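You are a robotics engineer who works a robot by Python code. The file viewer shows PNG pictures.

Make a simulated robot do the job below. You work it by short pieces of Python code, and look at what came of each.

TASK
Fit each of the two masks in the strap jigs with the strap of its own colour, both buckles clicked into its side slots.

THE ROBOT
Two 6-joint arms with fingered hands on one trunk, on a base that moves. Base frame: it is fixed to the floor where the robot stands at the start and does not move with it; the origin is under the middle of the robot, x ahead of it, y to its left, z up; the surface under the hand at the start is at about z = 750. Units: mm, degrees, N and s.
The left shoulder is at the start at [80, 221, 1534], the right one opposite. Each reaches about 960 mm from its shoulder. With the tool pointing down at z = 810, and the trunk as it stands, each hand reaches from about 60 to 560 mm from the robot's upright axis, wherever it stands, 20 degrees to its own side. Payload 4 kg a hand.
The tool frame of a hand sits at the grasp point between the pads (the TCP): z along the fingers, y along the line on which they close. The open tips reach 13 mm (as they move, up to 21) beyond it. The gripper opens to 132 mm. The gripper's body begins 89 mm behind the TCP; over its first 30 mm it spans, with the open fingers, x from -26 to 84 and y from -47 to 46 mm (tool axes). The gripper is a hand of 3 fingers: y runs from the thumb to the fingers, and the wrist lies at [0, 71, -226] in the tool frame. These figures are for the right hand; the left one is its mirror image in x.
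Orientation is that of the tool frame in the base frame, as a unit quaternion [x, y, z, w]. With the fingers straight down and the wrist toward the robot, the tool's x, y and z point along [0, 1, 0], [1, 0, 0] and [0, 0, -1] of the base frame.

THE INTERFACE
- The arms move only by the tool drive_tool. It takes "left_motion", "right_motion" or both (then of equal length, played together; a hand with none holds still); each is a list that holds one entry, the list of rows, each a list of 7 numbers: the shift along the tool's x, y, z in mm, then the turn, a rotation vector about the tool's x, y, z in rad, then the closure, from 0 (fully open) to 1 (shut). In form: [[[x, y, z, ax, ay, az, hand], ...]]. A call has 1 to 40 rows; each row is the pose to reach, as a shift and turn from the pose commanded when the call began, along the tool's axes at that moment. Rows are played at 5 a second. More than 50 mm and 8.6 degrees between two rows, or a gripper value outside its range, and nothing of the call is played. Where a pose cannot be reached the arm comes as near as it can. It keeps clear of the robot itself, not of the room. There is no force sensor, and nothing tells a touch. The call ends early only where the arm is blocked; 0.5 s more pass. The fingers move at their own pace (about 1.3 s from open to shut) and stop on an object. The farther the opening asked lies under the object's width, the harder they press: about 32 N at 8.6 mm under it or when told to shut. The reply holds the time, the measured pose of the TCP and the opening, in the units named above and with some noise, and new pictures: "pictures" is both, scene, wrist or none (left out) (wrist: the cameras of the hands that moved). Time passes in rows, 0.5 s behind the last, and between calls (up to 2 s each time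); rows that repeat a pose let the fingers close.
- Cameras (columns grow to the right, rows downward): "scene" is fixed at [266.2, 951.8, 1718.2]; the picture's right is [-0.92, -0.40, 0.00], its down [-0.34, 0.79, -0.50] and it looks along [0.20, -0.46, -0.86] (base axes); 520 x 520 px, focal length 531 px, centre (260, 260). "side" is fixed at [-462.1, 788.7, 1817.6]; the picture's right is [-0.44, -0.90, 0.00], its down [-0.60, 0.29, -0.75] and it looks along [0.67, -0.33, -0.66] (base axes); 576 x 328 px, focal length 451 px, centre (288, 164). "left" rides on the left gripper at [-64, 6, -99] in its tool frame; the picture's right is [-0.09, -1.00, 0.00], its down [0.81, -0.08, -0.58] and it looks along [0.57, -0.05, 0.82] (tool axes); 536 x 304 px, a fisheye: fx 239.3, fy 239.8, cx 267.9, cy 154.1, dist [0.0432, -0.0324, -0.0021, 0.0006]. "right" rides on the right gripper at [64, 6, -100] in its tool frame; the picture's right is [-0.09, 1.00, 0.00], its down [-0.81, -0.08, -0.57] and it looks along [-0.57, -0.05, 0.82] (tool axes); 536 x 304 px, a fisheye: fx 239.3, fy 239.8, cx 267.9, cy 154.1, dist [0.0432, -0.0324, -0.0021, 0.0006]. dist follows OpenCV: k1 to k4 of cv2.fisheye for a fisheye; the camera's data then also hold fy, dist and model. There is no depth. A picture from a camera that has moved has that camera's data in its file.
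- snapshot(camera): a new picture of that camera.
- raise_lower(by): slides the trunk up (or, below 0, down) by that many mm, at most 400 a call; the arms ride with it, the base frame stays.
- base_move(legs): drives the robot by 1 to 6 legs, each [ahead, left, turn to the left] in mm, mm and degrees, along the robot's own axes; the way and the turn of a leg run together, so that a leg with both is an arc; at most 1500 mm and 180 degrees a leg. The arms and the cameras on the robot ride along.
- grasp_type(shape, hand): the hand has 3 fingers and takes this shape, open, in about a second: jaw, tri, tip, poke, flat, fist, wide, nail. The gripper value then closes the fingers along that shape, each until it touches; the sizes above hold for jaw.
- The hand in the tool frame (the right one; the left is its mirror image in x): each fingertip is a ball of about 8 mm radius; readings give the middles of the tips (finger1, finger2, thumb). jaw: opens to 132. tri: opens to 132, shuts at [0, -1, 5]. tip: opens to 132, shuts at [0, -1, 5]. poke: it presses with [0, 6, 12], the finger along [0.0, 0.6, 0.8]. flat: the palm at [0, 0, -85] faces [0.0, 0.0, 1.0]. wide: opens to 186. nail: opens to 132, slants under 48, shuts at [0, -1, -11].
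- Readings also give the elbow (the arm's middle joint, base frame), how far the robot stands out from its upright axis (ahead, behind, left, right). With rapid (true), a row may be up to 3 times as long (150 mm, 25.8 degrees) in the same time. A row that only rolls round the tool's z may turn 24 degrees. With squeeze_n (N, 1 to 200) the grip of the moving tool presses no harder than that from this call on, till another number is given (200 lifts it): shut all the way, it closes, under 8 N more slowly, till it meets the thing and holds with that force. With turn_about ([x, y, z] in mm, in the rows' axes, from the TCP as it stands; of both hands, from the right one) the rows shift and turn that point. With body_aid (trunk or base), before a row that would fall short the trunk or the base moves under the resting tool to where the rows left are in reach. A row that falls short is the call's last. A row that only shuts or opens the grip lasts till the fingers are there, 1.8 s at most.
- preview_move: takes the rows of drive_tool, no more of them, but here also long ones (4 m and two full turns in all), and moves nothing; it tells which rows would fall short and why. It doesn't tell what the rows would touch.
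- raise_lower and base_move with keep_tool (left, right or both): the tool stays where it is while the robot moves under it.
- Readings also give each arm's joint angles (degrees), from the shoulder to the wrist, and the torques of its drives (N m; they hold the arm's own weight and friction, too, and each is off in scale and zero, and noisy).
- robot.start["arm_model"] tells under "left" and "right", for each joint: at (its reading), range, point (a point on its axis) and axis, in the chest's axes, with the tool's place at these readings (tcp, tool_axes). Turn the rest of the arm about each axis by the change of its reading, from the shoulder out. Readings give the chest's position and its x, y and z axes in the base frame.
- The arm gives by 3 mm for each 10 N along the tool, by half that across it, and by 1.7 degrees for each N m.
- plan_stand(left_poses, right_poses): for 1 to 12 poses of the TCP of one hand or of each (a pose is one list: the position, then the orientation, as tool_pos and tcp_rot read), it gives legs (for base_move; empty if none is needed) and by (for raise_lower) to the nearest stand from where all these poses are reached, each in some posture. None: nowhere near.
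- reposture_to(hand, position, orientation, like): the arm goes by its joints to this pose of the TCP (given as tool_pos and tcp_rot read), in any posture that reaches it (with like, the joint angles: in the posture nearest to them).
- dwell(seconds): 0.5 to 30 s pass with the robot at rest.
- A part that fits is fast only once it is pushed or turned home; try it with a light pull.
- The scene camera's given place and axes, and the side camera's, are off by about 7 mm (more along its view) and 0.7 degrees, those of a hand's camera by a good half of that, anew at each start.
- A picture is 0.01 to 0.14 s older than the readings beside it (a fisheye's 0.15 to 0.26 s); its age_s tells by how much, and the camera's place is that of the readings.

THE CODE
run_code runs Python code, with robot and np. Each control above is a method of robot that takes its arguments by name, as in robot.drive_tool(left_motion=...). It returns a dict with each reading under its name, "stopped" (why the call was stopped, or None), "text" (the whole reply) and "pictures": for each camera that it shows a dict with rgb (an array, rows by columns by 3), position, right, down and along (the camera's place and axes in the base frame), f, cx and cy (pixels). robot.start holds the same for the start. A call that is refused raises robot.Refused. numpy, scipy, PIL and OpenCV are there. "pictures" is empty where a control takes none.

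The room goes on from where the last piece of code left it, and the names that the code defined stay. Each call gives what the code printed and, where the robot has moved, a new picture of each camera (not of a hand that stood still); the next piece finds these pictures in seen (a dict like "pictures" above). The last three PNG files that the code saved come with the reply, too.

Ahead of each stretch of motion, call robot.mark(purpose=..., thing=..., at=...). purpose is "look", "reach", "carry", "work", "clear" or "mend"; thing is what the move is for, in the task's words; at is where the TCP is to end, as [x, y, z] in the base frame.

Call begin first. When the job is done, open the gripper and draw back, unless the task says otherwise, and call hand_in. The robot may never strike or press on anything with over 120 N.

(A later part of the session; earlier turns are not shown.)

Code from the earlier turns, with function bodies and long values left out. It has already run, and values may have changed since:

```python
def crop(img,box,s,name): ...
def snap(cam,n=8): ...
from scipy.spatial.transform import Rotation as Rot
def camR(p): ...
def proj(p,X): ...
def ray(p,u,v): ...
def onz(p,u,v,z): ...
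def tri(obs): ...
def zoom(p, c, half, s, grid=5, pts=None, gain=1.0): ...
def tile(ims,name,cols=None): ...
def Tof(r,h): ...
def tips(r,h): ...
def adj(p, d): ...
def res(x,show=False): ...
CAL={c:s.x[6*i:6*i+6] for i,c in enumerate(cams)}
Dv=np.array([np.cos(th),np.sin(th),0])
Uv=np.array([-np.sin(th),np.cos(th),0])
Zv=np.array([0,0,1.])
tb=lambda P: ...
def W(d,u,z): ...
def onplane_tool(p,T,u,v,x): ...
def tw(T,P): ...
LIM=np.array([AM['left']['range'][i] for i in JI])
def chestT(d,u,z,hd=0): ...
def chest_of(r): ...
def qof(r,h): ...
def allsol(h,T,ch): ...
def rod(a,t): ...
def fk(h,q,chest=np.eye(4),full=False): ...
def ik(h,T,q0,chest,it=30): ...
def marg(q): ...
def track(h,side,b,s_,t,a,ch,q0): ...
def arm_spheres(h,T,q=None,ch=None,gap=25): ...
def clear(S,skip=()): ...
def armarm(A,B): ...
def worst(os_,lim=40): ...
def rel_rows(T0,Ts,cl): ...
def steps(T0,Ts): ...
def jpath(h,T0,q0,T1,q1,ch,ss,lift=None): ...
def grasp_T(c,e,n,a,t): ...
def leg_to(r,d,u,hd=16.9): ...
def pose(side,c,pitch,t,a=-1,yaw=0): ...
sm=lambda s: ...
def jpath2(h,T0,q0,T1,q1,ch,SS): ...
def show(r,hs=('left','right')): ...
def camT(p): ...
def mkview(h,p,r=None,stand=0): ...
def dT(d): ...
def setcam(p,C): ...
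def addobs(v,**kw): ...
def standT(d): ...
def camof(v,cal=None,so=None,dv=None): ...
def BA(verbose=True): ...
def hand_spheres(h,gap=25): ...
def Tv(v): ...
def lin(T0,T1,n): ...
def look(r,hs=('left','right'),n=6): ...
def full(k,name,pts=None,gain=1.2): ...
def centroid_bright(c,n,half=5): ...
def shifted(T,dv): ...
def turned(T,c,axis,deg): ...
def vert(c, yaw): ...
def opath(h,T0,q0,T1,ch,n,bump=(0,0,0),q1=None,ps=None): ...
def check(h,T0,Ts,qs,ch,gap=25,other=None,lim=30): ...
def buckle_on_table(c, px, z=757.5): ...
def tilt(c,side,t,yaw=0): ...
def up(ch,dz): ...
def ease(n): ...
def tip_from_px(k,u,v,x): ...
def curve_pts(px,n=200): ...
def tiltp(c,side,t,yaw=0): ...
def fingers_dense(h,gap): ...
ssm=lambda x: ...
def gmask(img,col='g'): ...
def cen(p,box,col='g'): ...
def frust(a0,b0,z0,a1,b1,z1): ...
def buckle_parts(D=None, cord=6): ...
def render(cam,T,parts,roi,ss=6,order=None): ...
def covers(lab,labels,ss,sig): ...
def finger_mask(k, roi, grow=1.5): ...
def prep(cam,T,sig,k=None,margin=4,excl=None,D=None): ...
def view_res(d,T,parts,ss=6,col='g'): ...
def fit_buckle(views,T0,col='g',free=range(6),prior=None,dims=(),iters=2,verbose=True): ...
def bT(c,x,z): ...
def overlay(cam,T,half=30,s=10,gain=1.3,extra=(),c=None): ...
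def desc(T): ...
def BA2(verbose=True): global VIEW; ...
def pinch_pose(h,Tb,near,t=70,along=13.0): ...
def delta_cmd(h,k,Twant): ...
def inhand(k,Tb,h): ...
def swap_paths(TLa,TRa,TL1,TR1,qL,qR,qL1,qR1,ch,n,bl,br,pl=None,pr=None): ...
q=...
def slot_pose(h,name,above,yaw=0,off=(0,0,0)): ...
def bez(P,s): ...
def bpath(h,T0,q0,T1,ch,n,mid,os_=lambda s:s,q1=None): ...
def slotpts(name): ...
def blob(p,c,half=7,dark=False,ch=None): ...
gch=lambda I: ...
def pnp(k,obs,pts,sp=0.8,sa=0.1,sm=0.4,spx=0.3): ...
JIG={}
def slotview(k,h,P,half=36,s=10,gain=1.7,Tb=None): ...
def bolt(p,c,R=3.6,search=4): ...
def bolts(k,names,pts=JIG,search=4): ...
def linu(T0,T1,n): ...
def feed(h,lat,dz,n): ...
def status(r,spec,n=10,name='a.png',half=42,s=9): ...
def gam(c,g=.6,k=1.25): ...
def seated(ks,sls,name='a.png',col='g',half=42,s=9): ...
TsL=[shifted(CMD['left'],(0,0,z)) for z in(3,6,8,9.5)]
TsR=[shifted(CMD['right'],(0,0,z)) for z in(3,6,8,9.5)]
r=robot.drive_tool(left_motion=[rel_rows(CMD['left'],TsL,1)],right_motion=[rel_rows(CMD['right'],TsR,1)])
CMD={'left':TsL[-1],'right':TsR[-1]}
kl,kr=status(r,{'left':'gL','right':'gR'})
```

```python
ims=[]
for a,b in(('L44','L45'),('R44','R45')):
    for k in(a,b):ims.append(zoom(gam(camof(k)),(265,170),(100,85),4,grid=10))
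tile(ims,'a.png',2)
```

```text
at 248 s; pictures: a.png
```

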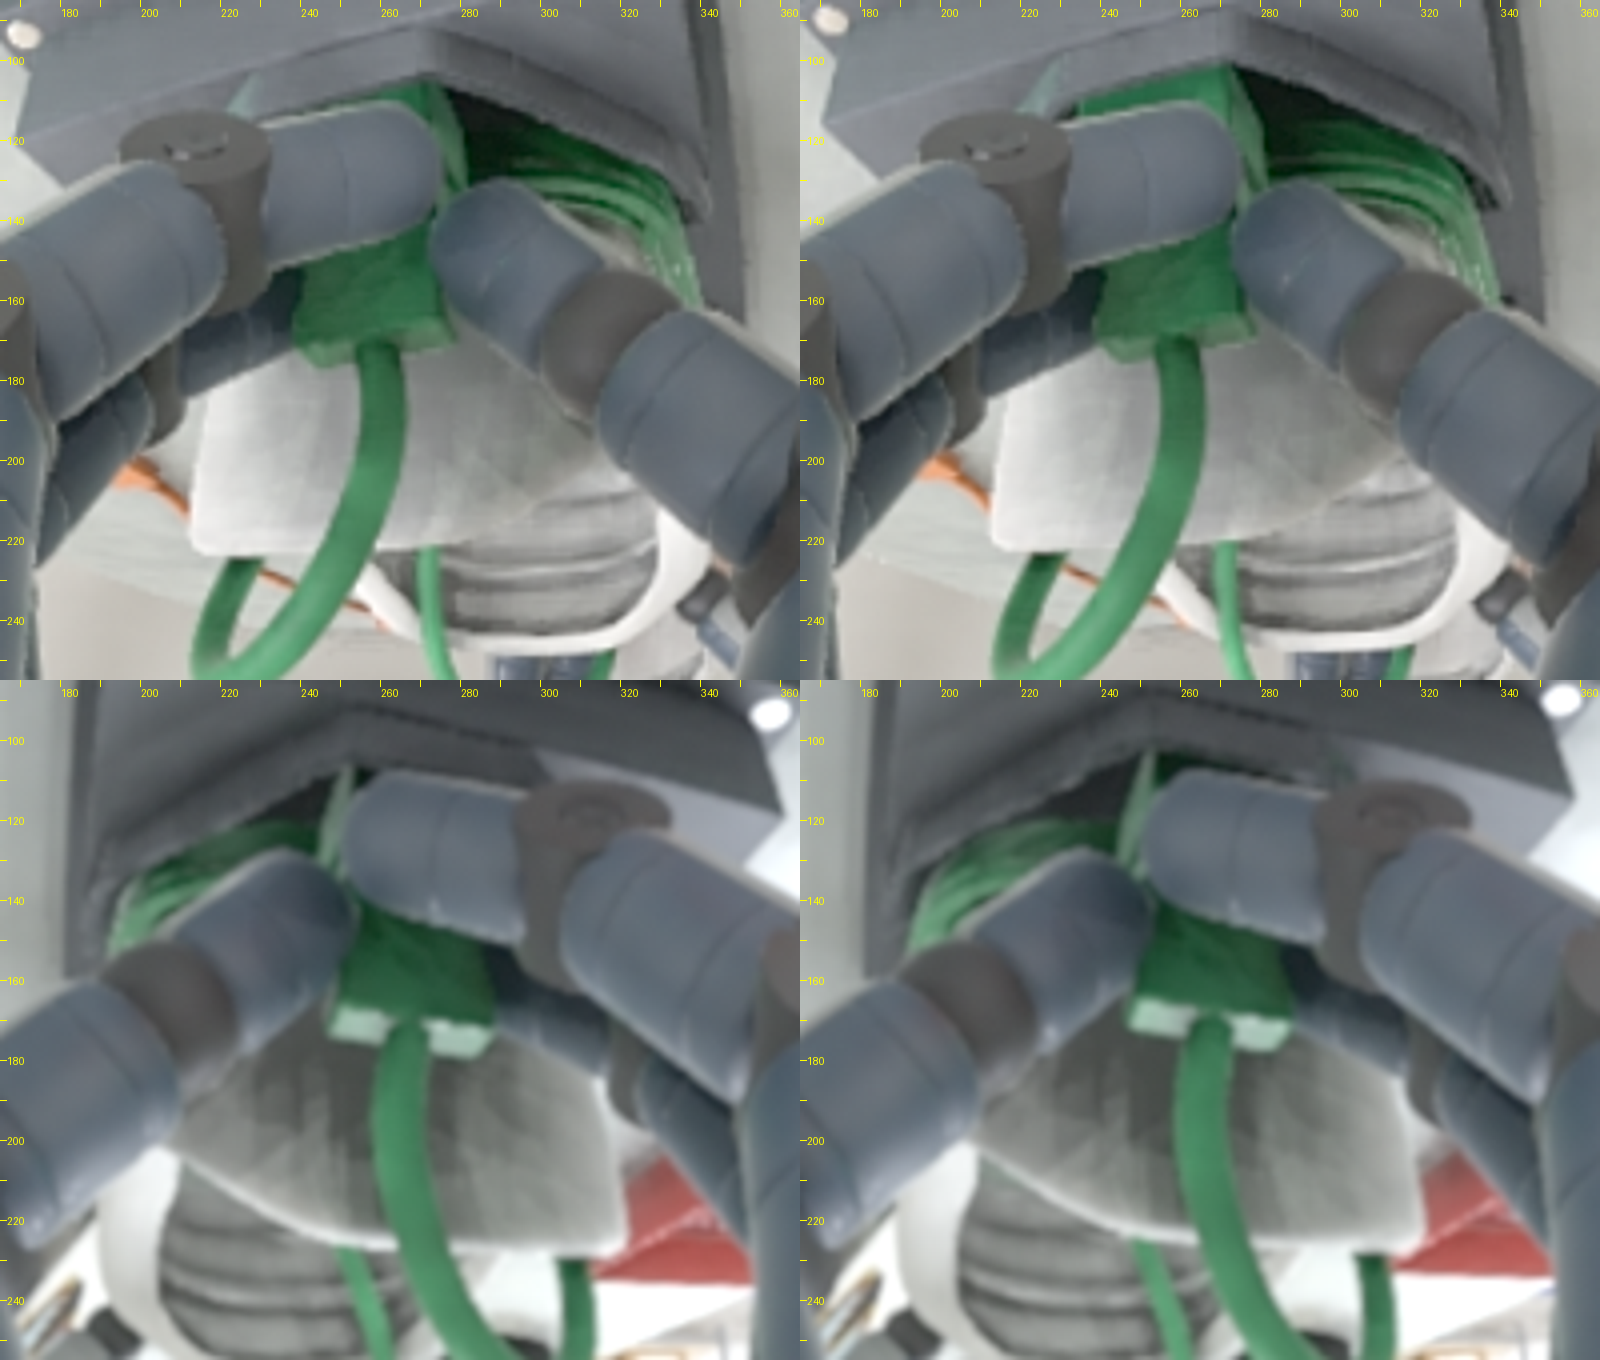

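```python
TsL=[shifted(CMD['left'],(0,0,-z)) for z in(3,6.5,9.5,11.5,11.5,8,4.5)];TsR=[shifted(CMD['right'],(0,0,-z)) for z in(3,6.5,9.5,11.5,11.5,8,4.5)]
robot.mark(purpose='work',thing='green mask back down in its jig, buckles home',at=[float(x) for x in TsL[-1][:3,3]])
r=robot.drive_tool(left_motion=[rel_rows(CMD['left'],TsL,1)],right_motion=[rel_rows(CMD['right'],TsR,1)]);CMD={'left':TsL[-1],'right':TsR[-1]}
show(r)
TL1=shifted(CMD['left'],(0,22,26));TR1=shifted(CMD['right'],(0,-18,28))
TsL=[CMD['left']]*2+lin(CMD['left'],TL1,5);TsR=[CMD['right']]*2+lin(CMD['right'],TR1,5);cl=[.80,.74,.72,.72,.72,.72,.72]
robot.mark(purpose='clear',thing='green strap',at=[float(x) for x in TL1[:3,3]])
r=robot.drive_tool(left_motion=[rel_rows(CMD['left'],TsL,cl)],right_motion=[rel_rows(CMD['right'],TsR,cl)]);CMD={'left':TL1,'right':TR1}
show(r)
ks=look(r,('left','right'),12);kl,kr=ks;ims=[]
for k,sl in zip(ks,('gL','gR')):
    pnp(k,bolts(k,['sc_'+sl+'f','sc_'+sl+'b']),JIG,sm=.15);Ts_=bT(JIG[sl+'s'],Dv,Zv)
    ims+=[zoom(gam(camof(k)),proj(camof(k),tw(Ts_,[0,0,7]))[0],38,10),overlay(gam(camof(k)),Ts_,38,10,1)]
tile(ims,'a.png',2)
```

```text
t 249.3 stopped None chest [ 114.49  168.7  1434.6 ]
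left tcp [773.49 258.3  808.6 ] gap 13.1 tips [[-12.4, 2.4, 0.9], [13.0, 15.4, 5.7], [0.4, -12.9, 3.2]] q [ -1.9  30.1  45.8  47.5 -48.6 141.6] tq [ 0.84 19.61  7.38 -0.34  0.53 -0.35]
right tcp [774.84  67.36 807.8 ] gap 12.2 tips [[11.6, 3.1, 0.9], [-11.8, 17.4, 5.9], [-0.8, -13.1, 2.7]] q [ -1.1  28.6  49.5  40.9 -49.2 146.7] tq [ 1.77 17.73  7.04 -0.72  0.81 -0.45]
t 252.4 stopped None chest [ 115.44  167.37 1436.  ]
left tcp [773.59 280.64 833.3 ] gap 37.1 tips [[-12.8, 25.8, 5.5], [12.6, 25.9, 4.8], [-0.5, -27.6, 4.3]] q [  0.5  27.8  54.2  44.8 -54.5 145.1] tq [-0.58 20.9   7.75  0.5   0.24  0.03]
right tcp [774.59  49.67 835.4 ] gap 35.8 tips [[11.9, 26.0, 5.3], [-12.6, 26.6, 5.8], [-0.3, -26.9, 4.3]] q [  0.8  26.8  57.4  38.7 -54.9 149.7] tq [-0.31 18.38  7.25  0.34  0.34  0.  ]
views ['L46', 'R46']
L46 shift [0.99 1.89 2.12] turn [-0.04  0.01 -0.04] chi2 14.6 {'sc_gLf': [713.9, 270.2, 756.8], 'sc_gLb': [818.3, 270.6, 756.7]}
R46 shift [-0.55  1.34  0.29] turn [-0.03 -0.02  0.02] chi2 2.3 {'sc_gRf': [713.6, 57.7, 756.9], 'sc_gRb': [818.7, 57.6, 756.9]}
at 252 s; pictures: scene, right, left, side, a.png
```

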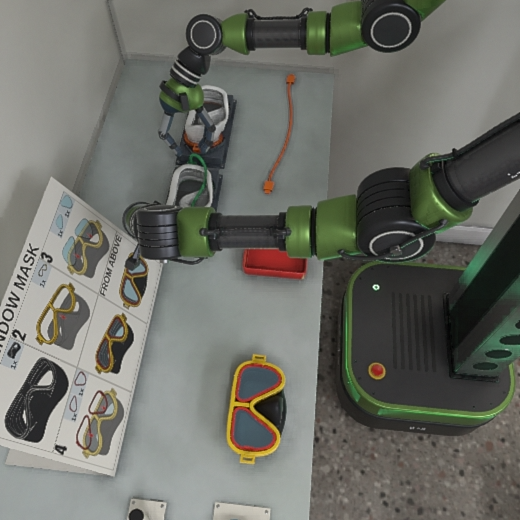

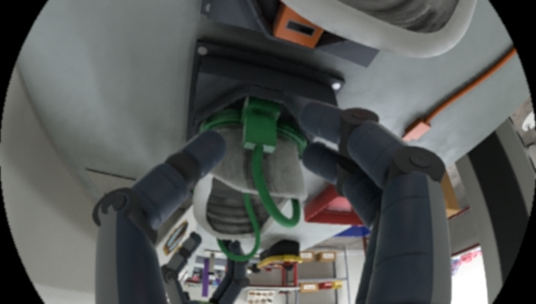

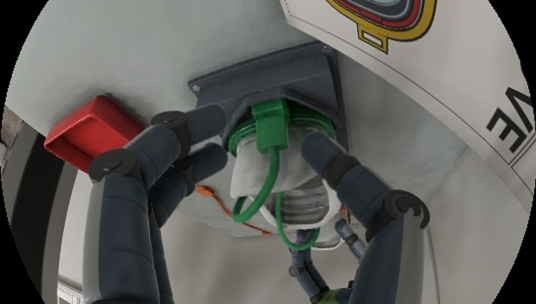

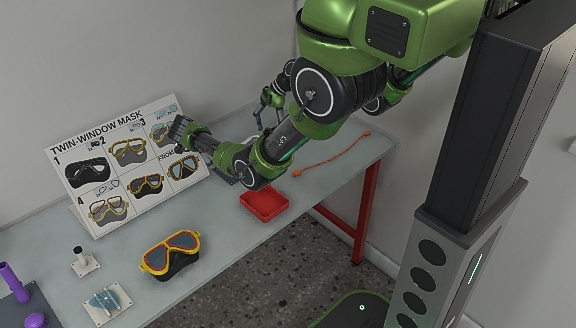

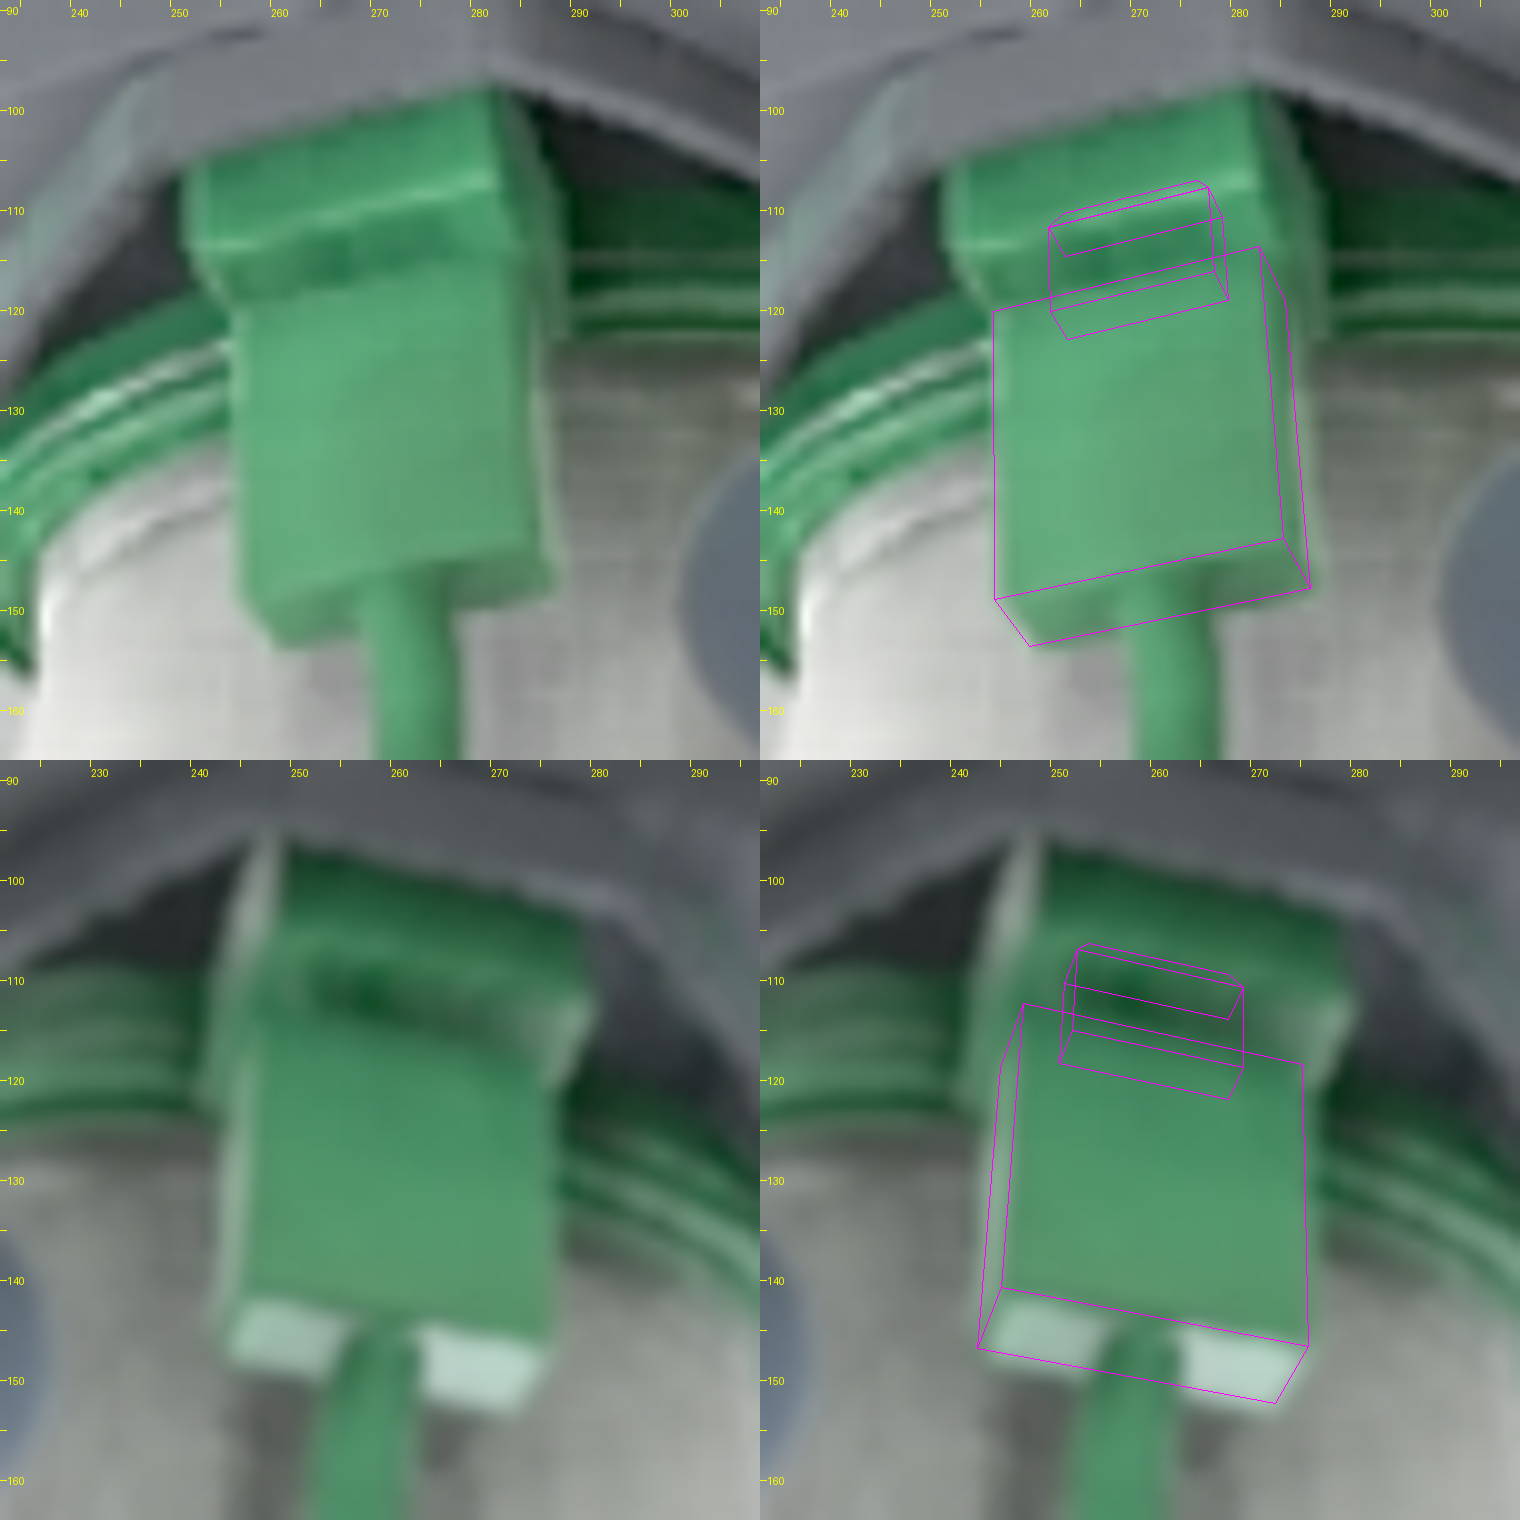

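```python
print(LIM);print(r['text'])
sc=snap('scene',10);scc=adj(sc,CAL['scene'])
def buckle_flat(d,u,yaw):
    # body centre (d,u), tongue pointing along +u turned by yaw
    R_=Rot.from_euler('z',yaw,degrees=True);e=R_.apply(Uv);return bT(W(d,u,754.2)+e*11.7,R_.apply(Dv),-e)
TbO=fit_buckle([(camof('R37'),.9),(scc,.6)],buckle_flat(600,71,-20),col='o',free=(0,2,4),iters=4);print(tb(tw(TbO,[0,0,11.7])[0]),tb(TbO[:3,2]),np.degrees(np.arctan2(tb(TbO[:3,2])[0],-tb(TbO[:3,2])[1])))
tile([overlay(camof('R37'),TbO,30,10),overlay(scc,TbO,15,20)],'a.png')
G=sc['rgb'][...,0]-(sc['rgb'][...,1]+sc['rgb'][...,2])/2;CO=[]
for y in range(88,180,6):
    w=np.clip(G[y,255:305]-25,0,None);x=(w*(np.arange(255,305)+.5)).sum()/w.sum();CO.append(tb(onz(scc,x,y+.5,753.7)))
CO=np.array(CO);print(CO[:,:2].round().tolist())
```

```text
[[-107.  107.]
 [ -66.  124.]
 [   2.  147.]
 [-164.  164.]
 [-115.  115.]
 [-172.  172.]]
time_s: 252.4
left_tool_pos: [658.6, 493.4, 833.3]
left_tcp_rot: [-0.642, 0.738, -0.162, -0.134]
left_finger_gap: 37.1
left_shape: tip
left_fingertips: [[-12.8, 25.8, 5.5], [12.6, 25.9, 4.8], [-0.5, -27.6, 4.3]]
left_joint angles: [0.5, 27.8, 0.0, 54.2, 44.8, -54.5, 145.1]
left_joint torques: [-0.58, 20.9, 2.2, 7.75, 0.5, 0.24, 0.03]
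left_elbow: [265.7, 493.8, 1120.8]
right_tool_pos: [726.7, 272.7, 835.4]
right_tcp_rot: [0.892, -0.414, -0.156, -0.091]
right_finger_gap: 35.8
right_shape: tip
right_fingertips: [[11.9, 26.0, 5.3], [-12.6, 26.6, 5.8], [-0.3, -26.9, 4.3]]
right_joint angles: [0.8, 26.8, 0.0, 57.4, 38.7, -54.9, 149.7]
right_joint torques: [-0.31, 18.38, 1.26, 7.25, 0.34, 0.34, 0.0]
right_elbow: [393.8, 64.7, 1118.1]
left joints allow a turn about the tool's z of: [40.0, -10.0]
right joints allow a turn about the tool's z of: [10.0, -50.0]
trunk travel left (down, up): [-689.0, 151.0]
robot x, y, heading: [56.3, 195.6, 17.4]
stands out: [734.0, 290.0, 293.0, 293.0]
chest position: [61.8, 193.7, 1436.0]
chest axes: [[0.9542, 0.2993, -0.0033], [-0.2993, 0.9542, 0.0], [0.0031, 0.001, 1.0]]
rms 1.12 sd [0.12 0.15 0.18] {}
[598.49  73.56 754.2 ] [-0.11 -0.99  0.  ] -6.098354160749387
[[581.0, -252.0], [578.0, -230.0], [574.0, -209.0], [570.0, -188.0], [568.0, -167.0], [567.0, -147.0], [566.0, -126.0], [567.0, -106.0], [568.0, -86.0], [571.0, -66.0], [575.0, -46.0], [579.0, -27.0], [585.0, -8.0], [591.0, 11.0], [596.0, 30.0], [600.0, 48.0]]
at 252 s; pictures: a.png
```

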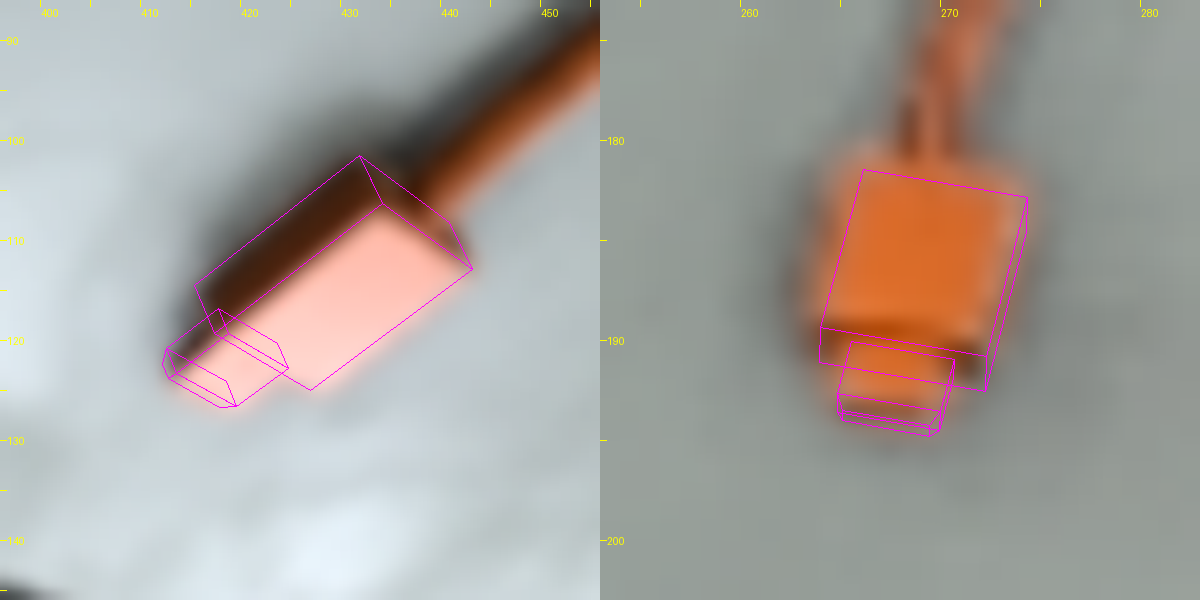

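```python
qL,qR=qof(r,'left'),qof(r,'right')
def ev(h,T,ch,seeds):
    best=None
    for q0 in seeds:
        q,e=ik(h,T,np.array(q0,float),ch,60)
        if e<1 and (best is None or marg(q)>marg(best)):best=q
    if best is None:return 'x'
    c=clear(arm_spheres(h,T,best,ch,30));return '%4.0f(j7 %4.0f,w%3.0f)'%(marg(best),best[5],c['wallR'][0])
jobs=[('Lnail','left',vert(W(599,73,755),-6),[[0,10,80,20,-60,170]]),('Lnail180','left',vert(W(599,73,755),174),[[0,10,80,0,60,0],[0,10,80,0,-60,0]]),
('Rcage','right',pose(-1,W(572,-60,763),90,70,-1,-8),[qR]),('Lair','left',pose(1,W(600,0,860),90,70,-1,-5),[qL]),
('LoL','left',slot_pose('left','oL',-5),[qL]),('RoR','right',pose(-1,W(770,-169.5,803),90,70),[qR])]
for d,u,hd in[(114,169,0),(114,80,0),(114,20,0),(114,-15,0),(114,80,-12),(114,40,-12),(114,100,-20),(114,20,-20),(60,20,-10)]:
    for z in(1150,1300,1440):
        ch_=chestT(d,u,z,hd);print((d,u,hd,z),' | '.join(n+ev(h,T,ch_,s) for n,h,T,s in jobs))
```

```text
(114, 169, 0, 1150) Lnail -36(j7  208,w358) | Lnail180 -32(j7   52,w312) | Rcage   3(j7  169,w120) | Lair -29(j7  201,w317) | LoL -18(j7  190,w325) | RoR  17(j7  155,w -0)
(114, 169, 0, 1300) Lnail -46(j7  218,w358) | Lnail180 -12(j7   36,w312) | Rcage  19(j7  153,w120) | Lair -27(j7  199,w317) | LoL  -9(j7  181,w325) | RoR  32(j7  140,w -0)
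(114, 169, 0, 1440) Lnail -58(j7  230,w358) | Lnail180x | Rcage  37(j7  135,w120) | Lair -24(j7  196,w317) | LoLx | RoR  34(j7  117,w -0)
(114, 80, 0, 1150) Lnail -28(j7  200,w358) | Lnail180 -40(j7   45,w312) | Rcage  -8(j7  180,w104) | Lair -23(j7  195,w317) | LoL -13(j7  185,w325) | RoR   9(j7  163,w -0)
(114, 80, 0, 1300) Lnail -36(j7  208,w358) | Lnail180 -20(j7   28,w312) | Rcage   5(j7  167,w104) | Lair -17(j7  189,w317) | LoL  -3(j7  175,w325) | RoR  23(j7  149,w -0)
(114, 80, 0, 1440) Lnail -46(j7  218,w358) | Lnail180   8(j7   19,w312) | Rcage  21(j7  151,w104) | Lair -10(j7  182,w317) | LoL  24(j7  148,w325) | RoR  43(j7  129,w -0)
(114, 20, 0, 1150) Lnail -22(j7  194,w358) | Lnail180 -45(j7   35,w312) | Rcage -16(j7  188,w 44) | Lair -19(j7  191,w317) | LoL  -9(j7  181,w325) | RoR   4(j7  168,w -0)
(114, 20, 0, 1300) Lnail -28(j7  200,w358) | Lnail180 -23(j7   20,w312) | Rcage  -7(j7  179,w 44) | Lair -10(j7  182,w317) | LoL   3(j7  169,w325) | RoR  17(j7  155,w -0)
(114, 20, 0, 1440) Lnail -35(j7  207,w358) | Lnail180   3(j7   14,w312) | Rcage   6(j7  166,w 44) | Lair  -1(j7  173,w317) | LoL  25(j7  147,w325) | RoR  37(j7  135,w -0)
(114, -15, 0, 1150) Lnail -18(j7  190,w358) | Lnail180 -47(j7   27,w312) | Rcage -21(j7  193,w  9) | Lair -16(j7  188,w317) | LoL  -6(j7  178,w325) | RoR   1(j7  171,w -0)
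(114, -15, 0, 1300) Lnail -22(j7  194,w358) | Lnail180 -25(j7   15,w312) | Rcage -14(j7  186,w  9) | Lair  -6(j7  178,w317) | LoL   6(j7  166,w325) | RoR  14(j7  158,w -0)
(114, -15, 0, 1440) Lnail -28(j7  200,w358) | Lnail180   1(j7   10,w312) | Rcage  -4(j7  176,w  9) | Lair   5(j7  167,w317) | LoL  27(j7  145,w325) | RoR  33(j7  139,w -0)
(114, 80, -12, 1150) Lnail -28(j7  200,w358) | Lnail180 -44(j7   51,w312) | Rcage  -9(j7  181,w 92) | Lair -24(j7  196,w317) | LoL -14(j7  186,w325) | RoR  10(j7  162,w -0)
(114, 80, -12, 1300) Lnail -36(j7  208,w358) | Lnail180 -23(j7   30,w312) | Rcage   2(j7  170,w 92) | Lair -18(j7  190,w317) | LoL  -4(j7  176,w325) | RoR  25(j7  147,w -0)
(114, 80, -12, 1440) Lnail -46(j7  218,w358) | Lnail180   1(j7   21,w312) | Rcage  18(j7  154,w 92) | Lair -11(j7  183,w317) | LoL  13(j7  159,w325) | RoR  19(j7  117,w -0)
(114, 40, -12, 1150) Lnail -24(j7  196,w358) | Lnail180 -47(j7   44,w312) | Rcage -14(j7  186,w 52) | Lair -21(j7  193,w317) | LoL -11(j7  183,w325) | RoR   7(j7  165,w -0)
(114, 40, -12, 1300) Lnail -31(j7  203,w358) | Lnail180 -25(j7   24,w312) | Rcage  -4(j7  176,w 52) | Lair -13(j7  185,w317) | LoL  -0(j7  172,w325) | RoR  21(j7  151,w -0)
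(114, 40, -12, 1440) Lnail -39(j7  211,w358) | Lnail180  -1(j7   17,w312) | Rcage  10(j7  162,w 52) | Lair  -3(j7  175,w317) | LoL  17(j7  155,w325) | RoR  27(j7  124,w -0)
(114, 100, -20, 1150) Lnail -30(j7  202,w358) | Lnail180 -44(j7   56,w312) | Rcage  -7(j7  179,w111) | Lair -25(j7  197,w317) | LoL -16(j7  188,w325) | RoR  14(j7  158,w -0)
(114, 100, -20, 1300) Lnail -39(j7  211,w358) | Lnail180 -24(j7   33,w312) | Rcage   5(j7  167,w111) | Lair -20(j7  192,w317) | LoL  -6(j7  178,w325) | RoR  29(j7  143,w -0)
(114, 100, -20, 1440) Lnail -49(j7  221,w358) | Lnail180  -0(j7   23,w312) | Rcage  22(j7  150,w111) | Lair -14(j7  186,w317) | LoL  10(j7  162,w325) | RoRx
(114, 20, -20, 1150) Lnail -21(j7  193,w358) | Lnail180 -51(j7   40,w312) | Rcage -15(j7  187,w 31) | Lair -19(j7  191,w317) | LoL -10(j7  182,w325) | RoR   7(j7  165,w -0)
(114, 20, -20, 1300) Lnail -26(j7  198,w358) | Lnail180 -28(j7   19,w312) | Rcage  -7(j7  179,w 31) | Lair  -8(j7  180,w317) | LoL   2(j7  170,w325) | RoR  21(j7  151,w -0)
(114, 20, -20, 1440) Lnail -33(j7  205,w358) | Lnail180  -4(j7   13,w312) | Rcage   7(j7  165,w 31) | Lair   3(j7  169,w317) | LoL  18(j7  154,w325) | RoRx
(60, 20, -10, 1150) Lnail -20(j7  192,w358) | Lnail180 -45(j7   29,w312) | Rcage -15(j7  187,w 34) | Lair -17(j7  189,w317) | LoL  -6(j7  178,w325) | RoR   9(j7  163,w -0)
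(60, 20, -10, 1300) Lnail -24(j7  196,w358) | Lnail180 -23(j7   17,w312) | Rcage  -6(j7  178,w 34) | Lair  -7(j7  179,w317) | LoL   5(j7  167,w325) | RoR  23(j7  149,w -0)
(60, 20, -10, 1440) Lnail -30(j7  202,w358) | Lnail180   4(j7   11,w312) | Rcage   8(j7  164,w 34) | Lair   3(j7  169,w317) | LoL  26(j7  139,w325) | RoRx
at 252 s; pictures: none, as the robot has not moved
```

```python
def sol(h,T,ch,seeds):
    best=None
    for q0 in seeds:
        q,e=ik(h,T,np.array(q0,float),ch,60)
        if e<1 and (best is None or marg(q)>marg(best)):best=q
    return best
for d in(90,114,150):
  for u in(40,70,100):
    print(d,u,[ (z,None if (q:=sol('left',vert(W(599,73,755),174),chestT(d,u,z),[[0,10,80,0,-60,0]])) is None else q.round().tolist()) for z in(1400,1436,1470)])
ch_=chestT(114,70,1436)
print('left air j7')
for d in(620,670):
  for u in(70,120,170,220):
    print(d,u,[None if (q:=sol('left',pose(1,W(d,u,860),90,70,-1,y),ch_,[qL])) is None else int(q[5]) for y in(-30,-20,-10,0,10,20)])
print('right cage j7 (margin)')
for u in(40,100,160):
  for p in(90,105,120,135):
    print(u,p,[None if (q:=sol('right',pose(-1,W(660,u,975),p,70,-1,y),ch_,[qR])) is None else (int(q[5]),int(marg(q))) for y in(-40,-30,-20,-10,0)])
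for t in(70,73,76,80):
    T=pose(-1,W(770,-169.5,803),90,t);q=sol('right',T,ch_,[qR]);print(t,q.round(),worst([clear(arm_spheres('right',T,q,ch_,15))]))
    T=pose(1,W(770,7.3,803),90,t);q=sol('left',T,ch_,[qL]);print(t,q.round(),worst([clear(arm_spheres('left',T,q,ch_,15))]))
```

```text
90 40 [(1400, [-21.0, 28.0, 51.0, 11.0, -117.0, 16.0]), (1436, [-21.0, 32.0, 38.0, 10.0, -108.0, 15.0]), (1470, None)]
90 70 [(1400, [-24.0, 30.0, 46.0, 13.0, -115.0, 19.0]), (1436, [-24.0, 36.0, 30.0, 12.0, -104.0, 17.0]), (1470, None)]
90 100 [(1400, [-27.0, 34.0, 40.0, 14.0, -112.0, 21.0]), (1436, [-27.0, 44.0, 14.0, 13.0, -96.0, 17.0]), (1470, None)]
114 40 [(1400, [-22.0, 23.0, 58.0, 12.0, -120.0, 18.0]), (1436, [-22.0, 25.0, 48.0, 11.0, -112.0, 16.0]), (1470, [-22.0, 31.0, 33.0, 10.0, -102.0, 14.0])]
114 70 [(1400, [-25.0, 25.0, 55.0, 14.0, -118.0, 21.0]), (1436, [-25.0, 28.0, 43.0, 13.0, -109.0, 19.0]), (1470, [-25.0, 36.0, 22.0, 12.0, -97.0, 16.0])]
114 100 [(1400, [-28.0, 28.0, 50.0, 15.0, -115.0, 24.0]), (1436, [-28.0, 32.0, 36.0, 14.0, -106.0, 21.0]), (1470, None)]
150 40 [(1400, [-23.0, 16.0, 68.0, 13.0, -122.0, 21.0]), (1436, [-23.0, 18.0, 59.0, 12.0, -115.0, 19.0]), (1470, [-23.0, 21.0, 48.0, 12.0, -108.0, 17.0])]
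150 70 [(1400, [-27.0, 19.0, 64.0, 15.0, -121.0, 24.0]), (1436, [-27.0, 21.0, 55.0, 14.0, -114.0, 22.0]), (1470, [-27.0, 24.0, 43.0, 14.0, -105.0, 20.0])]
150 100 [(1400, [-30.0, 21.0, 60.0, 17.0, -118.0, 27.0]), (1436, [-30.0, 24.0, 50.0, 16.0, -111.0, 24.0]), (1470, [-30.0, 28.0, 36.0, 15.0, -102.0, 22.0])]
left air j7
620 70 [141, 150, 162, 175, 191, 209]
620 120 [136, 145, 155, 167, 181, 198]
620 170 [131, 139, 148, 159, 172, 187]
620 220 [127, 134, 142, 151, 163, 176]
670 70 [138, 148, 159, 172, 188, 205]
670 120 [134, 143, 153, 165, 179, 196]
670 170 [130, 138, 147, 158, 171, 186]
670 220 [125, 133, 142, 151, 163, 177]
right cage j7 (margin)
40 90 [(228, -56), (216, -44), (203, -31), (190, -18), (178, -6)]
40 105 [(234, -62), (216, -44), (199, -27), (185, -13), (174, -2)]
40 120 [(239, -67), (209, -37), (188, -16), (174, -2), (166, 5)]
40 135 [(243, -71), (179, -7), (165, 6), (159, 12), (155, 16)]
100 90 [(235, -63), (223, -51), (211, -39), (198, -26), (186, -14)]
100 105 [(244, -72), (227, -55), (210, -38), (194, -22), (181, -9)]
100 120 [(256, -84), (228, -56), (201, -29), (183, -11), (171, 0)]
100 135 [(289, -117), (210, -38), (173, -1), (163, 8), (157, 14)]
160 90 [(241, -69), (230, -58), (218, -46), (205, -33), (192, -20)]
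160 105 [(252, -80), (237, -65), (220, -48), (203, -31), (188, -16)]
160 120 [(268, -96), (244, -72), (216, -44), (193, -21), (177, -5)]
160 135 [(303, -131), (262, -90), (189, -17), (168, 3), (159, 12)]
70 [ 13.  26.  51.  49. -54. 131.] {'table': (37.2, 0), 'wallR': (-0.0, 19), 'jigO': (3.2, 0), 'maskO': (8.4, 10)}
70 [-18.  29.  46.  31. -31. 164.] {'table': (37.2, 5), 'jigO': (3.2, 5), 'jigG': (16.9, 5), 'maskO': (13.2, 10), 'maskG': (25.2, 8)}
73 [ 12.  25.  54.  45. -53. 133.] {'table': (38.3, 0), 'wallR': (10.9, 19), 'jigO': (4.3, 0), 'maskO': (8.2, 11)}
73 [-19.  30.  46.  25. -32. 168.] {'table': (38.3, 5), 'jigO': (4.3, 5), 'jigG': (17.1, 5), 'maskO': (13.0, 11), 'maskG': (27.6, 8)}
76 [ 11.  25.  56.  41. -52. 135.] {'table': (39.5, 0), 'wallR': (22.1, 19), 'jigO': (5.5, 0), 'maskO': (7.0, 11)}
76 [-21.  30.  46.  19. -33. 172.] {'table': (39.5, 5), 'jigO': (5.5, 5), 'jigG': (17.4, 5), 'maskO': (11.8, 11), 'maskG': (30.3, 8)}
80 [  9.  24.  58.  36. -51. 138.] {'wallR': (37.4, 19), 'jigO': (7.0, 0), 'maskO': (5.3, 12)}
80 [-22.  31.  46.  12. -34. 177.] {'jigO': (7.0, 5), 'jigG': (18.0, 5), 'maskO': (9.9, 12), 'maskG': (34.1, 8)}
at 252 s; pictures: none, as the robot has not moved
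```

```python
def rc(c,tilt_,yaw,lean=0):
    Y=Rot.from_euler('z',yaw,degrees=True).as_matrix();t=np.radians(tilt_);z=-Zv*np.cos(t)+(Y@Uv)*np.sin(t);y=Y@Dv
    T=np.eye(4);T[:3,:3]=np.array([np.cross(y,z),y,z]).T@Rot.from_euler('x',lean,degrees=True).as_matrix();T[:3,3]=c;return T
seedR=[[0,20,70,40,-90,-40],[0,20,70,10,-100,0]]
for zc in(1450,1500):
  ch_=chestT(114,70,zc);print('chest',zc)
  for nm,c in(('low',W(580,-10,772)),('high',W(640,70,975))):
    for tl in(25,40,55,70):
        row=[]
        for y in(-35,-20,-5):
            T=rc(c,tl,y);q=sol('right',T,ch_,seedR)
            row.append(None if q is None else (q.round().astype(int).tolist(),int(marg(q)),int(clear(arm_spheres('right',T,q,ch_,30))['wallR'][0])))
        print(nm,tl,row)
  print('thumb away high');
  for p in(90,120,135,150):print(p,[None if (q:=sol('right',pose(-1,W(640,70,975),p,70,-1,y),ch_,[qR])) is None else (int(q[5]),int(marg(q))) for y in(-40,-30,-20,-10,0)])
  print('left air',[None if (q:=sol('left',pose(1,W(640,95,860),90,66,-1,y),ch_,[qL])) is None else (int(q[5]),int(marg(q))) for y in(-30,-20,-10,0,10,20)])
```

```text
chest 1450
low 25 [([-4, 4, 75, 42, -99, 29], 15, 93), ([-4, 9, 69, 36, -107, 17], 7, 93), ([-6, 14, 62, 28, -113, 4], 2, 93)]
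low 40 [([2, 1, 73, 50, -96, 13], 19, 93), ([2, 8, 64, 44, -105, 2], 9, 93), ([1, 15, 54, 35, -111, -10], 3, 93)]
low 55 [([8, 1, 65, 59, -95, -6], 20, 75), ([8, 10, 53, 51, -104, -15], 10, 69), ([6, 22, 36, 41, -108, -28], 6, 77)]
low 70 [([12, 6, 48, 67, -96, -27], 19, 53), ([12, 21, 26, 55, -102, -39], 13, 44), None]
high 25 [([-13, 14, 96, 50, -114, 59], 0, 93), ([-13, 19, 89, 49, -124, 47], -9, 93), ([-14, 23, 82, 44, -133, 33], -17, 93)]
high 40 [([-9, 8, 99, 57, -107, 47], 8, 93), ([-8, 14, 91, 57, -118, 36], -3, 93), ([-8, 21, 81, 53, -128, 23], -13, 93)]
high 55 [([-5, 3, 98, 65, -100, 31], 15, 93), ([-4, 11, 88, 65, -114, 23], 1, 93), ([-4, 19, 76, 62, -125, 12], -10, 93)]
high 70 [([-2, 0, 92, 75, -95, 14], 19, 93), ([0, 9, 81, 74, -111, 8], 4, 93), ([-1, 19, 67, 69, -123, -1], -8, 93)]
thumb away high
90 [(234, -62), (221, -49), (208, -36), (195, -23), (182, -10)]
120 [(253, -81), (220, -48), (193, -21), (176, -4), (166, 5)]
135 [(288, -116), (184, -12), (163, 8), (157, 14), (154, 17)]
150 [(43, -40), (104, 21), (129, 42), (138, 33), (141, 30)]
left air [(135, 36), (143, 28), (153, 18), (165, 6), (181, -9), (200, -28)]
chest 1500
low 25 [([-4, 7, 62, 41, -92, 23], 23, 93), ([-4, 13, 54, 34, -99, 11], 16, 93), ([-6, 19, 45, 27, -102, -2], 12, 93)]
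low 40 [([2, 5, 58, 50, -89, 5], 25, 93), ([2, 13, 47, 42, -97, -6], 18, 93), ([1, 24, 30, 33, -99, -19], 16, 93)]
low 55 [([8, 8, 46, 58, -88, -16], 26, 75), ([8, 21, 24, 49, -93, -29], 22, 69), None]
low 70 [None, None, None]
high 25 [([-13, 13, 89, 47, -109, 53], 5, 93), ([-13, 18, 83, 45, -119, 40], -3, 93), ([-14, 23, 75, 40, -127, 26], -11, 93)]
high 40 [([-9, 7, 92, 55, -102, 40], 12, 93), ([-8, 13, 83, 54, -114, 28], 1, 93), ([-8, 20, 73, 49, -123, 15], -8, 93)]
high 55 [([-5, 3, 89, 64, -96, 24], 18, 93), ([-4, 11, 79, 62, -110, 15], 4, 93), ([-4, 20, 67, 57, -121, 3], -5, 93)]
high 70 [([-2, 1, 82, 74, -93, 6], 21, 93), ([0, 11, 71, 71, -108, -1], 6, 93), ([-1, 22, 55, 64, -119, -12], -4, 93)]
thumb away high
90 [(238, -66), (224, -52), (209, -37), (193, -21), (179, -7)]
120 [(261, -89), (216, -44), (183, -11), (166, 5), (157, 14)]
135 [(158, 13), (141, 30), (145, 26), (144, 27), (143, 28)]
150 [(51, -32), (92, 10), (116, 36), (126, 45), (131, 40)]
left air [(127, 44), (136, 35), (146, 25), (159, 12), (176, -4), (198, -26)]
at 252 s; pictures: none, as the robot has not moved
```

```python
def rep(h,T,ch_,seeds,gap=30,lim=30):
    q=sol(h,T,ch_,seeds)
    if q is None:print(h,'unreachable');return None,None
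    S=arm_spheres(h,T,q,ch_,gap);print(h,tb(T[:3,3]).round(),q.round(),'m%.0f'%marg(q),worst([clear(S)],lim));return q,S
sdL=[[0,10,80,0,-60,0]]
for zc in(1450,1480):
  for dd in(114,140):
    ch_=chestT(dd,70,zc);print('--- chest',dd,zc)
    Tp=vert(W(599,73,755),174);q,SL=rep('left',Tp,ch_,sdL)
    q2,SR=rep('right',pose(-1,W(575,-60,772),95,70,-1,0),ch_,[qR],50)
    if SL is not None:print('gap',armarm(SL,SR).round())
    for tl in(0,20,30):
        T=turned(shifted(Tp,(0,5,135)),W(599,78,890),Tp[:3,0],-tl*np.sign(Tp[:3,0]@Uv));q,SL=rep('left',T,ch_,sdL);
    q2,SR=rep('right',pose(-1,W(585,-5,770),95,70,-1,0),ch_,[qR],50);print('gap',armarm(SL,SR).round(),tb(T[:3,2]))
```

```text
--- chest 114 1450
left [599.  73. 755.] [ -25.   31.   37.   13. -105.   18.] m10 {'table': (-7.6, 0)}
right [577. -67. 774.] [  5.  -7.  85.  51. -49. 137.] m35 {'table': (1.7, 0)}
gap 58.0
left [599.  78. 890.] [ -24.   22.   73.   16. -133.   25.] m-18 {}
left [599.  78. 890.] [ -28.   10.   92.    9. -121.   25.] m-6 {}
left [599.  78. 890.] [ -30.    4.   99.    4. -112.   25.] m3 {}
right [587. -12. 772.] [ -4.  -6.  83.  47. -42. 146.] m26 {'table': (-0.3, 0)}
gap 72.0 [ 0.5  -0.05 -0.87]
--- chest 140 1450
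left [599.  73. 755.] [ -26.   24.   47.   14. -109.   20.] m6 {'table': (-7.6, 0)}
right [577. -67. 774.] [  6. -11.  89.  51. -49. 137.] m35 {'table': (1.7, 0)}
gap 58.0
left [599.  78. 890.] [ -26.   18.   79.   18. -135.   28.] m-20 {}
left [599.  78. 890.] [ -29.    7.   97.    9. -122.   27.] m-7 {}
left [599.  78. 890.] [ -32.    1.  103.    5. -113.   27.] m2 {}
right [587. -12. 772.] [ -5. -10.  87.  47. -41. 146.] m26 {'table': (-0.3, 0)}
gap 72.0 [ 0.5  -0.05 -0.87]
--- chest 114 1480
left unreachable
right [577. -67. 774.] [  5.  -5.  78.  55. -46. 132.] m40 {'table': (1.7, 0)}
left [599.  78. 890.] [ -24.   23.   68.   15. -128.   24.] m-13 {}
left [599.  78. 890.] [ -28.   10.   88.    8. -116.   24.] m-1 {}
left [599.  78. 890.] [ -30.    4.   94.    4. -107.   25.] m8 {}
right [587. -12. 772.] [ -4.  -4.  76.  52. -38. 139.] m33 {'table': (-0.3, 0)}
gap 72.0 [ 0.5  -0.05 -0.87]
--- chest 140 1480
left [599.  73. 755.] [ -26.   29.   34.   13. -101.   18.] m14 {'table': (-7.6, 0)}
right [577. -67. 774.] [  6.  -9.  82.  55. -46. 131.] m41 {'table': (1.7, 0)}
gap 58.0
left [599.  78. 890.] [ -26.   18.   74.   16. -130.   26.] m-15 {}
left [599.  78. 890.] [ -29.    6.   92.    9. -117.   26.] m-2 {}
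left [599.  78. 890.] [ -32.    1.   98.    5. -108.   27.] m7 {}
right [587. -12. 772.] [ -5.  -8.  80.  52. -38. 140.] m32 {'table': (-0.3, 0)}
gap 72.0 [ 0.5  -0.05 -0.87]
at 252 s; pictures: none, as the robot has not moved
```

```python
for st_ in((135,70,1470),(135,45,1470)):
    ch_=chestT(*st_);print('--- chest',st_)
    Tp=vert(W(599,73,755),174);rep('left',Tp,ch_,sdL)
    rep('left',turned(shifted(Tp,(0,5,135)),W(599,78,890),Tp[:3,0],-35*np.sign(Tp[:3,0]@Uv)),ch_,sdL)
    rep('right',pose(-1,W(585,-5,770),95,70,-1,0),ch_,[qR],50)
    for p,y in((120,-5),(130,-15),(135,-20),(140,-25)):rep('right',pose(-1,W(640,60,965),p,70,-1,y),ch_,[qR],10)
    for y in(-25,-10,0):rep('left',pose(1,W(650,95,860),90,68,-1,y),ch_,[qL],30)
    rep('left',pose(1,W(650,70,1192),5,70,-1,5),ch_,[[-43,38,85,-63,-109,154]],15)
    for y in(-10,0,15):rep('right',pose(-1,W(650,45,860),90,72,-1,y),ch_,[qR],30)
    for t in(65,70):rep('left',pose(1,W(770,7.3,803),90,t),ch_,[qL],15)
    for t in(70,75):rep('right',pose(-1,W(770,-169.5,803),90,t),ch_,[qR],15)
```

```text
--- chest (135, 70, 1470)
left [599.  73. 755.] [ -26.   28.   37.   13. -103.   18.] m12 {'table': (-7.6, 0)}
left [599.  78. 890.] [ -33.   -2.  101.    2. -104.   27.] m11 {}
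right [587. -12. 772.] [ -5.  -8.  82.  50. -39. 142.] m30 {'table': (-0.3, 0)}
right [641.  53. 964.] [ -4.  -6. 101.  59. -48. 165.] m7 {}
right [640.  53. 962.] [ -5. -11. 100.  72. -34. 160.] m12 {}
right [639.  53. 962.] [ -6. -13.  99.  84. -27. 152.] m20 {}
right [639.  54. 961.] [ -8. -15.  97. 104. -21. 136.] m36 {}
left [655. 101. 862.] [ -8.   8.  81.  47. -64. 138.] m34 {}
left [653. 102. 862.] [-10.   3.  87.  39. -54. 153.] m19 {}
left [652. 102. 862.] [-11.  -0.  91.  31. -47. 166.] m6 {}
left [ 652.   68. 1199.] [ -47.   36.   82.  -63. -110.  160.] m5 {}
right [650.  38. 863.] [-18.  -1.  93.  11. -44. 188.] m-16 {}
right [652.  38. 863.] [-15.   0.  91.  23. -48. 171.] m1 {}
right [653.  39. 863.] [-12.   4.  87.  36. -56. 151.] m21 {}
left [772.  14. 805.] [-17.  28.  41.  49. -26. 148.] m24 {'jigO': (1.4, 5), 'jigG': (16.9, 5), 'maskO': (13.2, 10), 'maskG': (18.6, 20)}
left [772.  14. 805.] [-19.  28.  42.  36. -26. 159.] m13 {'jigO': (3.2, 5), 'jigG': (16.9, 5), 'maskO': (13.2, 10), 'maskG': (25.2, 8)}
right [ 772. -176.  805.] [ 14.  25.  48.  52. -51. 125.] m46 {'wallR': (-0.0, 19), 'jigO': (3.2, 0), 'maskO': (8.4, 10)}
right [ 772. -176.  806.] [ 12.  23.  52.  45. -49. 130.] m42 {'wallR': (18.3, 19), 'jigO': (5.1, 0), 'maskO': (7.4, 11)}
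--- chest (135, 45, 1470)
left [599.  73. 755.] [ -23.   25.   42.   12. -106.   16.] m9 {'table': (-7.6, 0)}
left [599.  78. 890.] [ -29.   -3.  103.    2. -104.   24.] m11 {}
right [587. -12. 772.] [ -9.  -7.  82.  48. -36. 147.] m25 {'table': (-0.3, 0)}
right [641.  53. 964.] [ -8.  -5. 101.  56. -44. 168.] m4 {}
right [640.  53. 962.] [ -9. -10. 100.  70. -30. 163.] m9 {}
right [639.  53. 962.] [-11. -13.  98.  83. -22. 153.] m19 {}
right [639.  54. 961.] [-13. -14.  96. 108. -16. 132.] m40 {}
left [655. 101. 862.] [ -5.   7.  82.  48. -67. 135.] m37 {}
left [653. 102. 862.] [ -6.   2.  88.  41. -56. 150.] m22 {}
left [652. 102. 862.] [ -8.  -1.  91.  34. -49. 162.] m10 {}
left [ 652.   68. 1199.] [ -45.   33.   87.  -63. -110.  157.] m5 {}
right [650.  38. 863.] [-21.  -0.  92.   7. -43. 193.] m-21 {}
right [652.  38. 863.] [-19.   2.  90.  20. -46. 176.] m-4 {}
right [653.  39. 863.] [-16.   5.  86.  34. -54. 154.] m18 {}
left [772.  14. 805.] [-15.  26.  44.  50. -29. 147.] m25 {'jigO': (1.4, 5), 'jigG': (16.9, 5), 'maskO': (13.2, 10), 'maskG': (18.6, 20)}
left [772.  14. 805.] [-16.  26.  46.  37. -29. 156.] m16 {'jigO': (3.2, 5), 'jigG': (16.9, 5), 'maskO': (13.2, 10), 'maskG': (25.2, 8)}
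right [ 772. -176.  805.] [ 11.  23.  50.  51. -49. 128.] m44 {'wallR': (-0.0, 19), 'jigO': (3.2, 0), 'maskO': (8.4, 10)}
right [ 772. -176.  806.] [  9.  22.  54.  44. -48. 133.] m39 {'wallR': (18.3, 19), 'jigO': (5.1, 0), 'maskO': (7.4, 11)}
at 252 s; pictures: none, as the robot has not moved
```

```python
ch=chest_of(r);chU=up(ch,34)
TLs,TRs=shifted(CMD['left'],(0,0,34)),shifted(CMD['right'],(0,0,34))
def ltilt(T,deg):return turned(T,T[:3,3].copy(),T[:3,0],-deg*np.sign(T[:3,0]@Uv))
mv=np.array([135-114.5,65-168,0])
TL1=shifted(ltilt(vert(W(599,73,850),174),24),-mv);TR1=shifted(pose(-1,W(575,-70,850),95,70,-1,0),-mv)
qL1=sol('left',TL1,chU,sdL);print(qL1)
n=14
TsL,qsL=opath('left',TLs,qL,TL1,chU,n,bump=(0,0,45),q1=qL1);TsR,qsR=opath('right',TRs,qR,TR1,chU,n,bump=(0,-5,30))
SA=check('left',TLs,TsL,qsL,chU,40,lim=50);SB=check('right',TRs,TsR,qsR,chU,45,lim=50);print([round(armarm(a,b)) for a,b in zip(SA,SB)])
A_=[TLs]+TsL;print([np.degrees(Rot.from_matrix(a[:3,:3].T@b[:3,:3]).as_rotvec()).round().tolist() for a,b in zip(A_,A_[1:])])
```

```text
[ -30.42    5.74   87.92    6.81 -108.22   25.22]
left steps [22.8 17.5] joint margin 6.8 j7max 143.0 {'maskG': (39.0, 10), 'tray': (47.7, 10)} 
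right steps [22.4  0.8] joint margin 17.2 j7max 155.0 {'maskO': (41.7, 0), 'maskG': (36.0, 10)} 
[187, 180, 168, 151, 135, 124, 120, 121, 102, 88, 82, 81, 82, 83]
[[-1.0, -2.0, 3.0], [-3.0, -4.0, 7.0], [-4.0, -5.0, 10.0], [-4.0, -6.0, 12.0], [-4.0, -6.0, 14.0], [-4.0, -6.0, 15.0], [-3.0, -6.0, 16.0], [-2.0, -5.0, 16.0], [-1.0, -5.0, 15.0], [-0.0, -4.0, 14.0], [0.0, -4.0, 12.0], [1.0, -3.0, 10.0], [1.0, -2.0, 7.0], [0.0, -1.0, 3.0]]
at 252 s; pictures: none, as the robot has not moved
```

```python
def trap(n,ramp=3):
    v=np.minimum(1,np.minimum(np.arange(1,n+1),np.arange(n,0,-1))/(ramp+.5));return np.cumsum(v)/v.sum()
ease_s=ease;ease=trap
n=24
TsL,qsL=opath('left',TLs,qL,TL1,chU,n,bump=(0,0,45),q1=qL1);TsR,qsR=opath('right',TRs,qR,TR1,chU,n,bump=(0,-5,30))
ease=ease_s
print(steps(TLs,TsL));assert steps(TLs,TsL)[1]<8.5
robot.mark(purpose='clear',thing='green mask',at=[float(x) for x in TLs[:3,3]])
r=robot.raise_lower(by=34);show(r)
rowsL,rowsR=rel_rows(TLs,TsL,.72),rel_rows(TRs,TsR,np.linspace(.72,.62,n))
pv=robot.preview_move(left_motion=[rowsL],right_motion=[rowsR]);print(pv['text'][:400])
if 'every row is in reach' in pv['text']:
    robot.mark(purpose='reach',thing='orange strap',at=[float(x) for x in shifted(TL1,mv)[:3,3]])
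    r=robot.drive_tool(left_motion=[rowsL],right_motion=[rowsR]);CMD={'left':TL1,'right':TR1};show(r)
    print(leg_to(r,135,65),r['stands out'])
```

```text
(np.float64(12.796666088844127), np.float64(8.450159338274137))
t 253.6 stopped None chest [ 115.17  167.87 1468.3 ]
left tcp [772.7  279.44 866.  ] gap 37.1 tips [[-12.8, 25.8, 5.5], [12.6, 25.9, 4.8], [-0.5, -27.6, 4.3]] q [  0.4  27.8  54.4  44.7 -54.7 145.3] tq [ 0.12 20.25  8.82  0.53  0.04  0.09]
right tcp [775.25  49.78 868.6 ] gap 35.8 tips [[11.9, 26.0, 5.3], [-12.6, 26.6, 5.8], [-0.3, -26.9, 4.3]] q [  0.8  26.7  57.5  38.6 -55.  149.8] tq [-0.14 18.25  7.99  0.31  0.26  0.09]
every row is in reach
left fingertips at the last pose, as now bent (base frame): [[530.0, 327.0, 857.0], [526.0, 351.0, 857.0], [479.0, 330.0, 836.0]]
right fingertips at the last pose, as now bent (base frame): [[511.0, 163.0, 838.0], [496.0, 180.0, 848.0], [546.0, 203.0, 852.0]]
t 258.9 stopped None chest [ 113.6   167.51 1469.2 ]
left tcp [578.23 173.92 850.8 ] gap 37.1 tips [[-12.8, 25.8, 5.5], [12.6, 25.9, 4.8], [-0.5, -27.6, 4.3]] q [ -31.     5.8   88.3    6.8 -108.5   25.7] tq [-0.29 12.01  8.3   0.01 -0.09  0.  ]
right tcp [556.28  22.56 853.1 ] gap 48.3 tips [[12.0, 32.1, 5.0], [-12.0, 32.7, 4.5], [0.4, -32.9, 4.0]] q [  8.7 -11.9 100.4  46.3 -58.1 144.6] tq [-0.32  5.06  7.78  0.41  0.26  0.  ]
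[23.808312738318705, -105.89143025495751, -0.5] [514.0, 290.0, 318.0, 333.0]
at 259 s; pictures: scene, right, left, side
```

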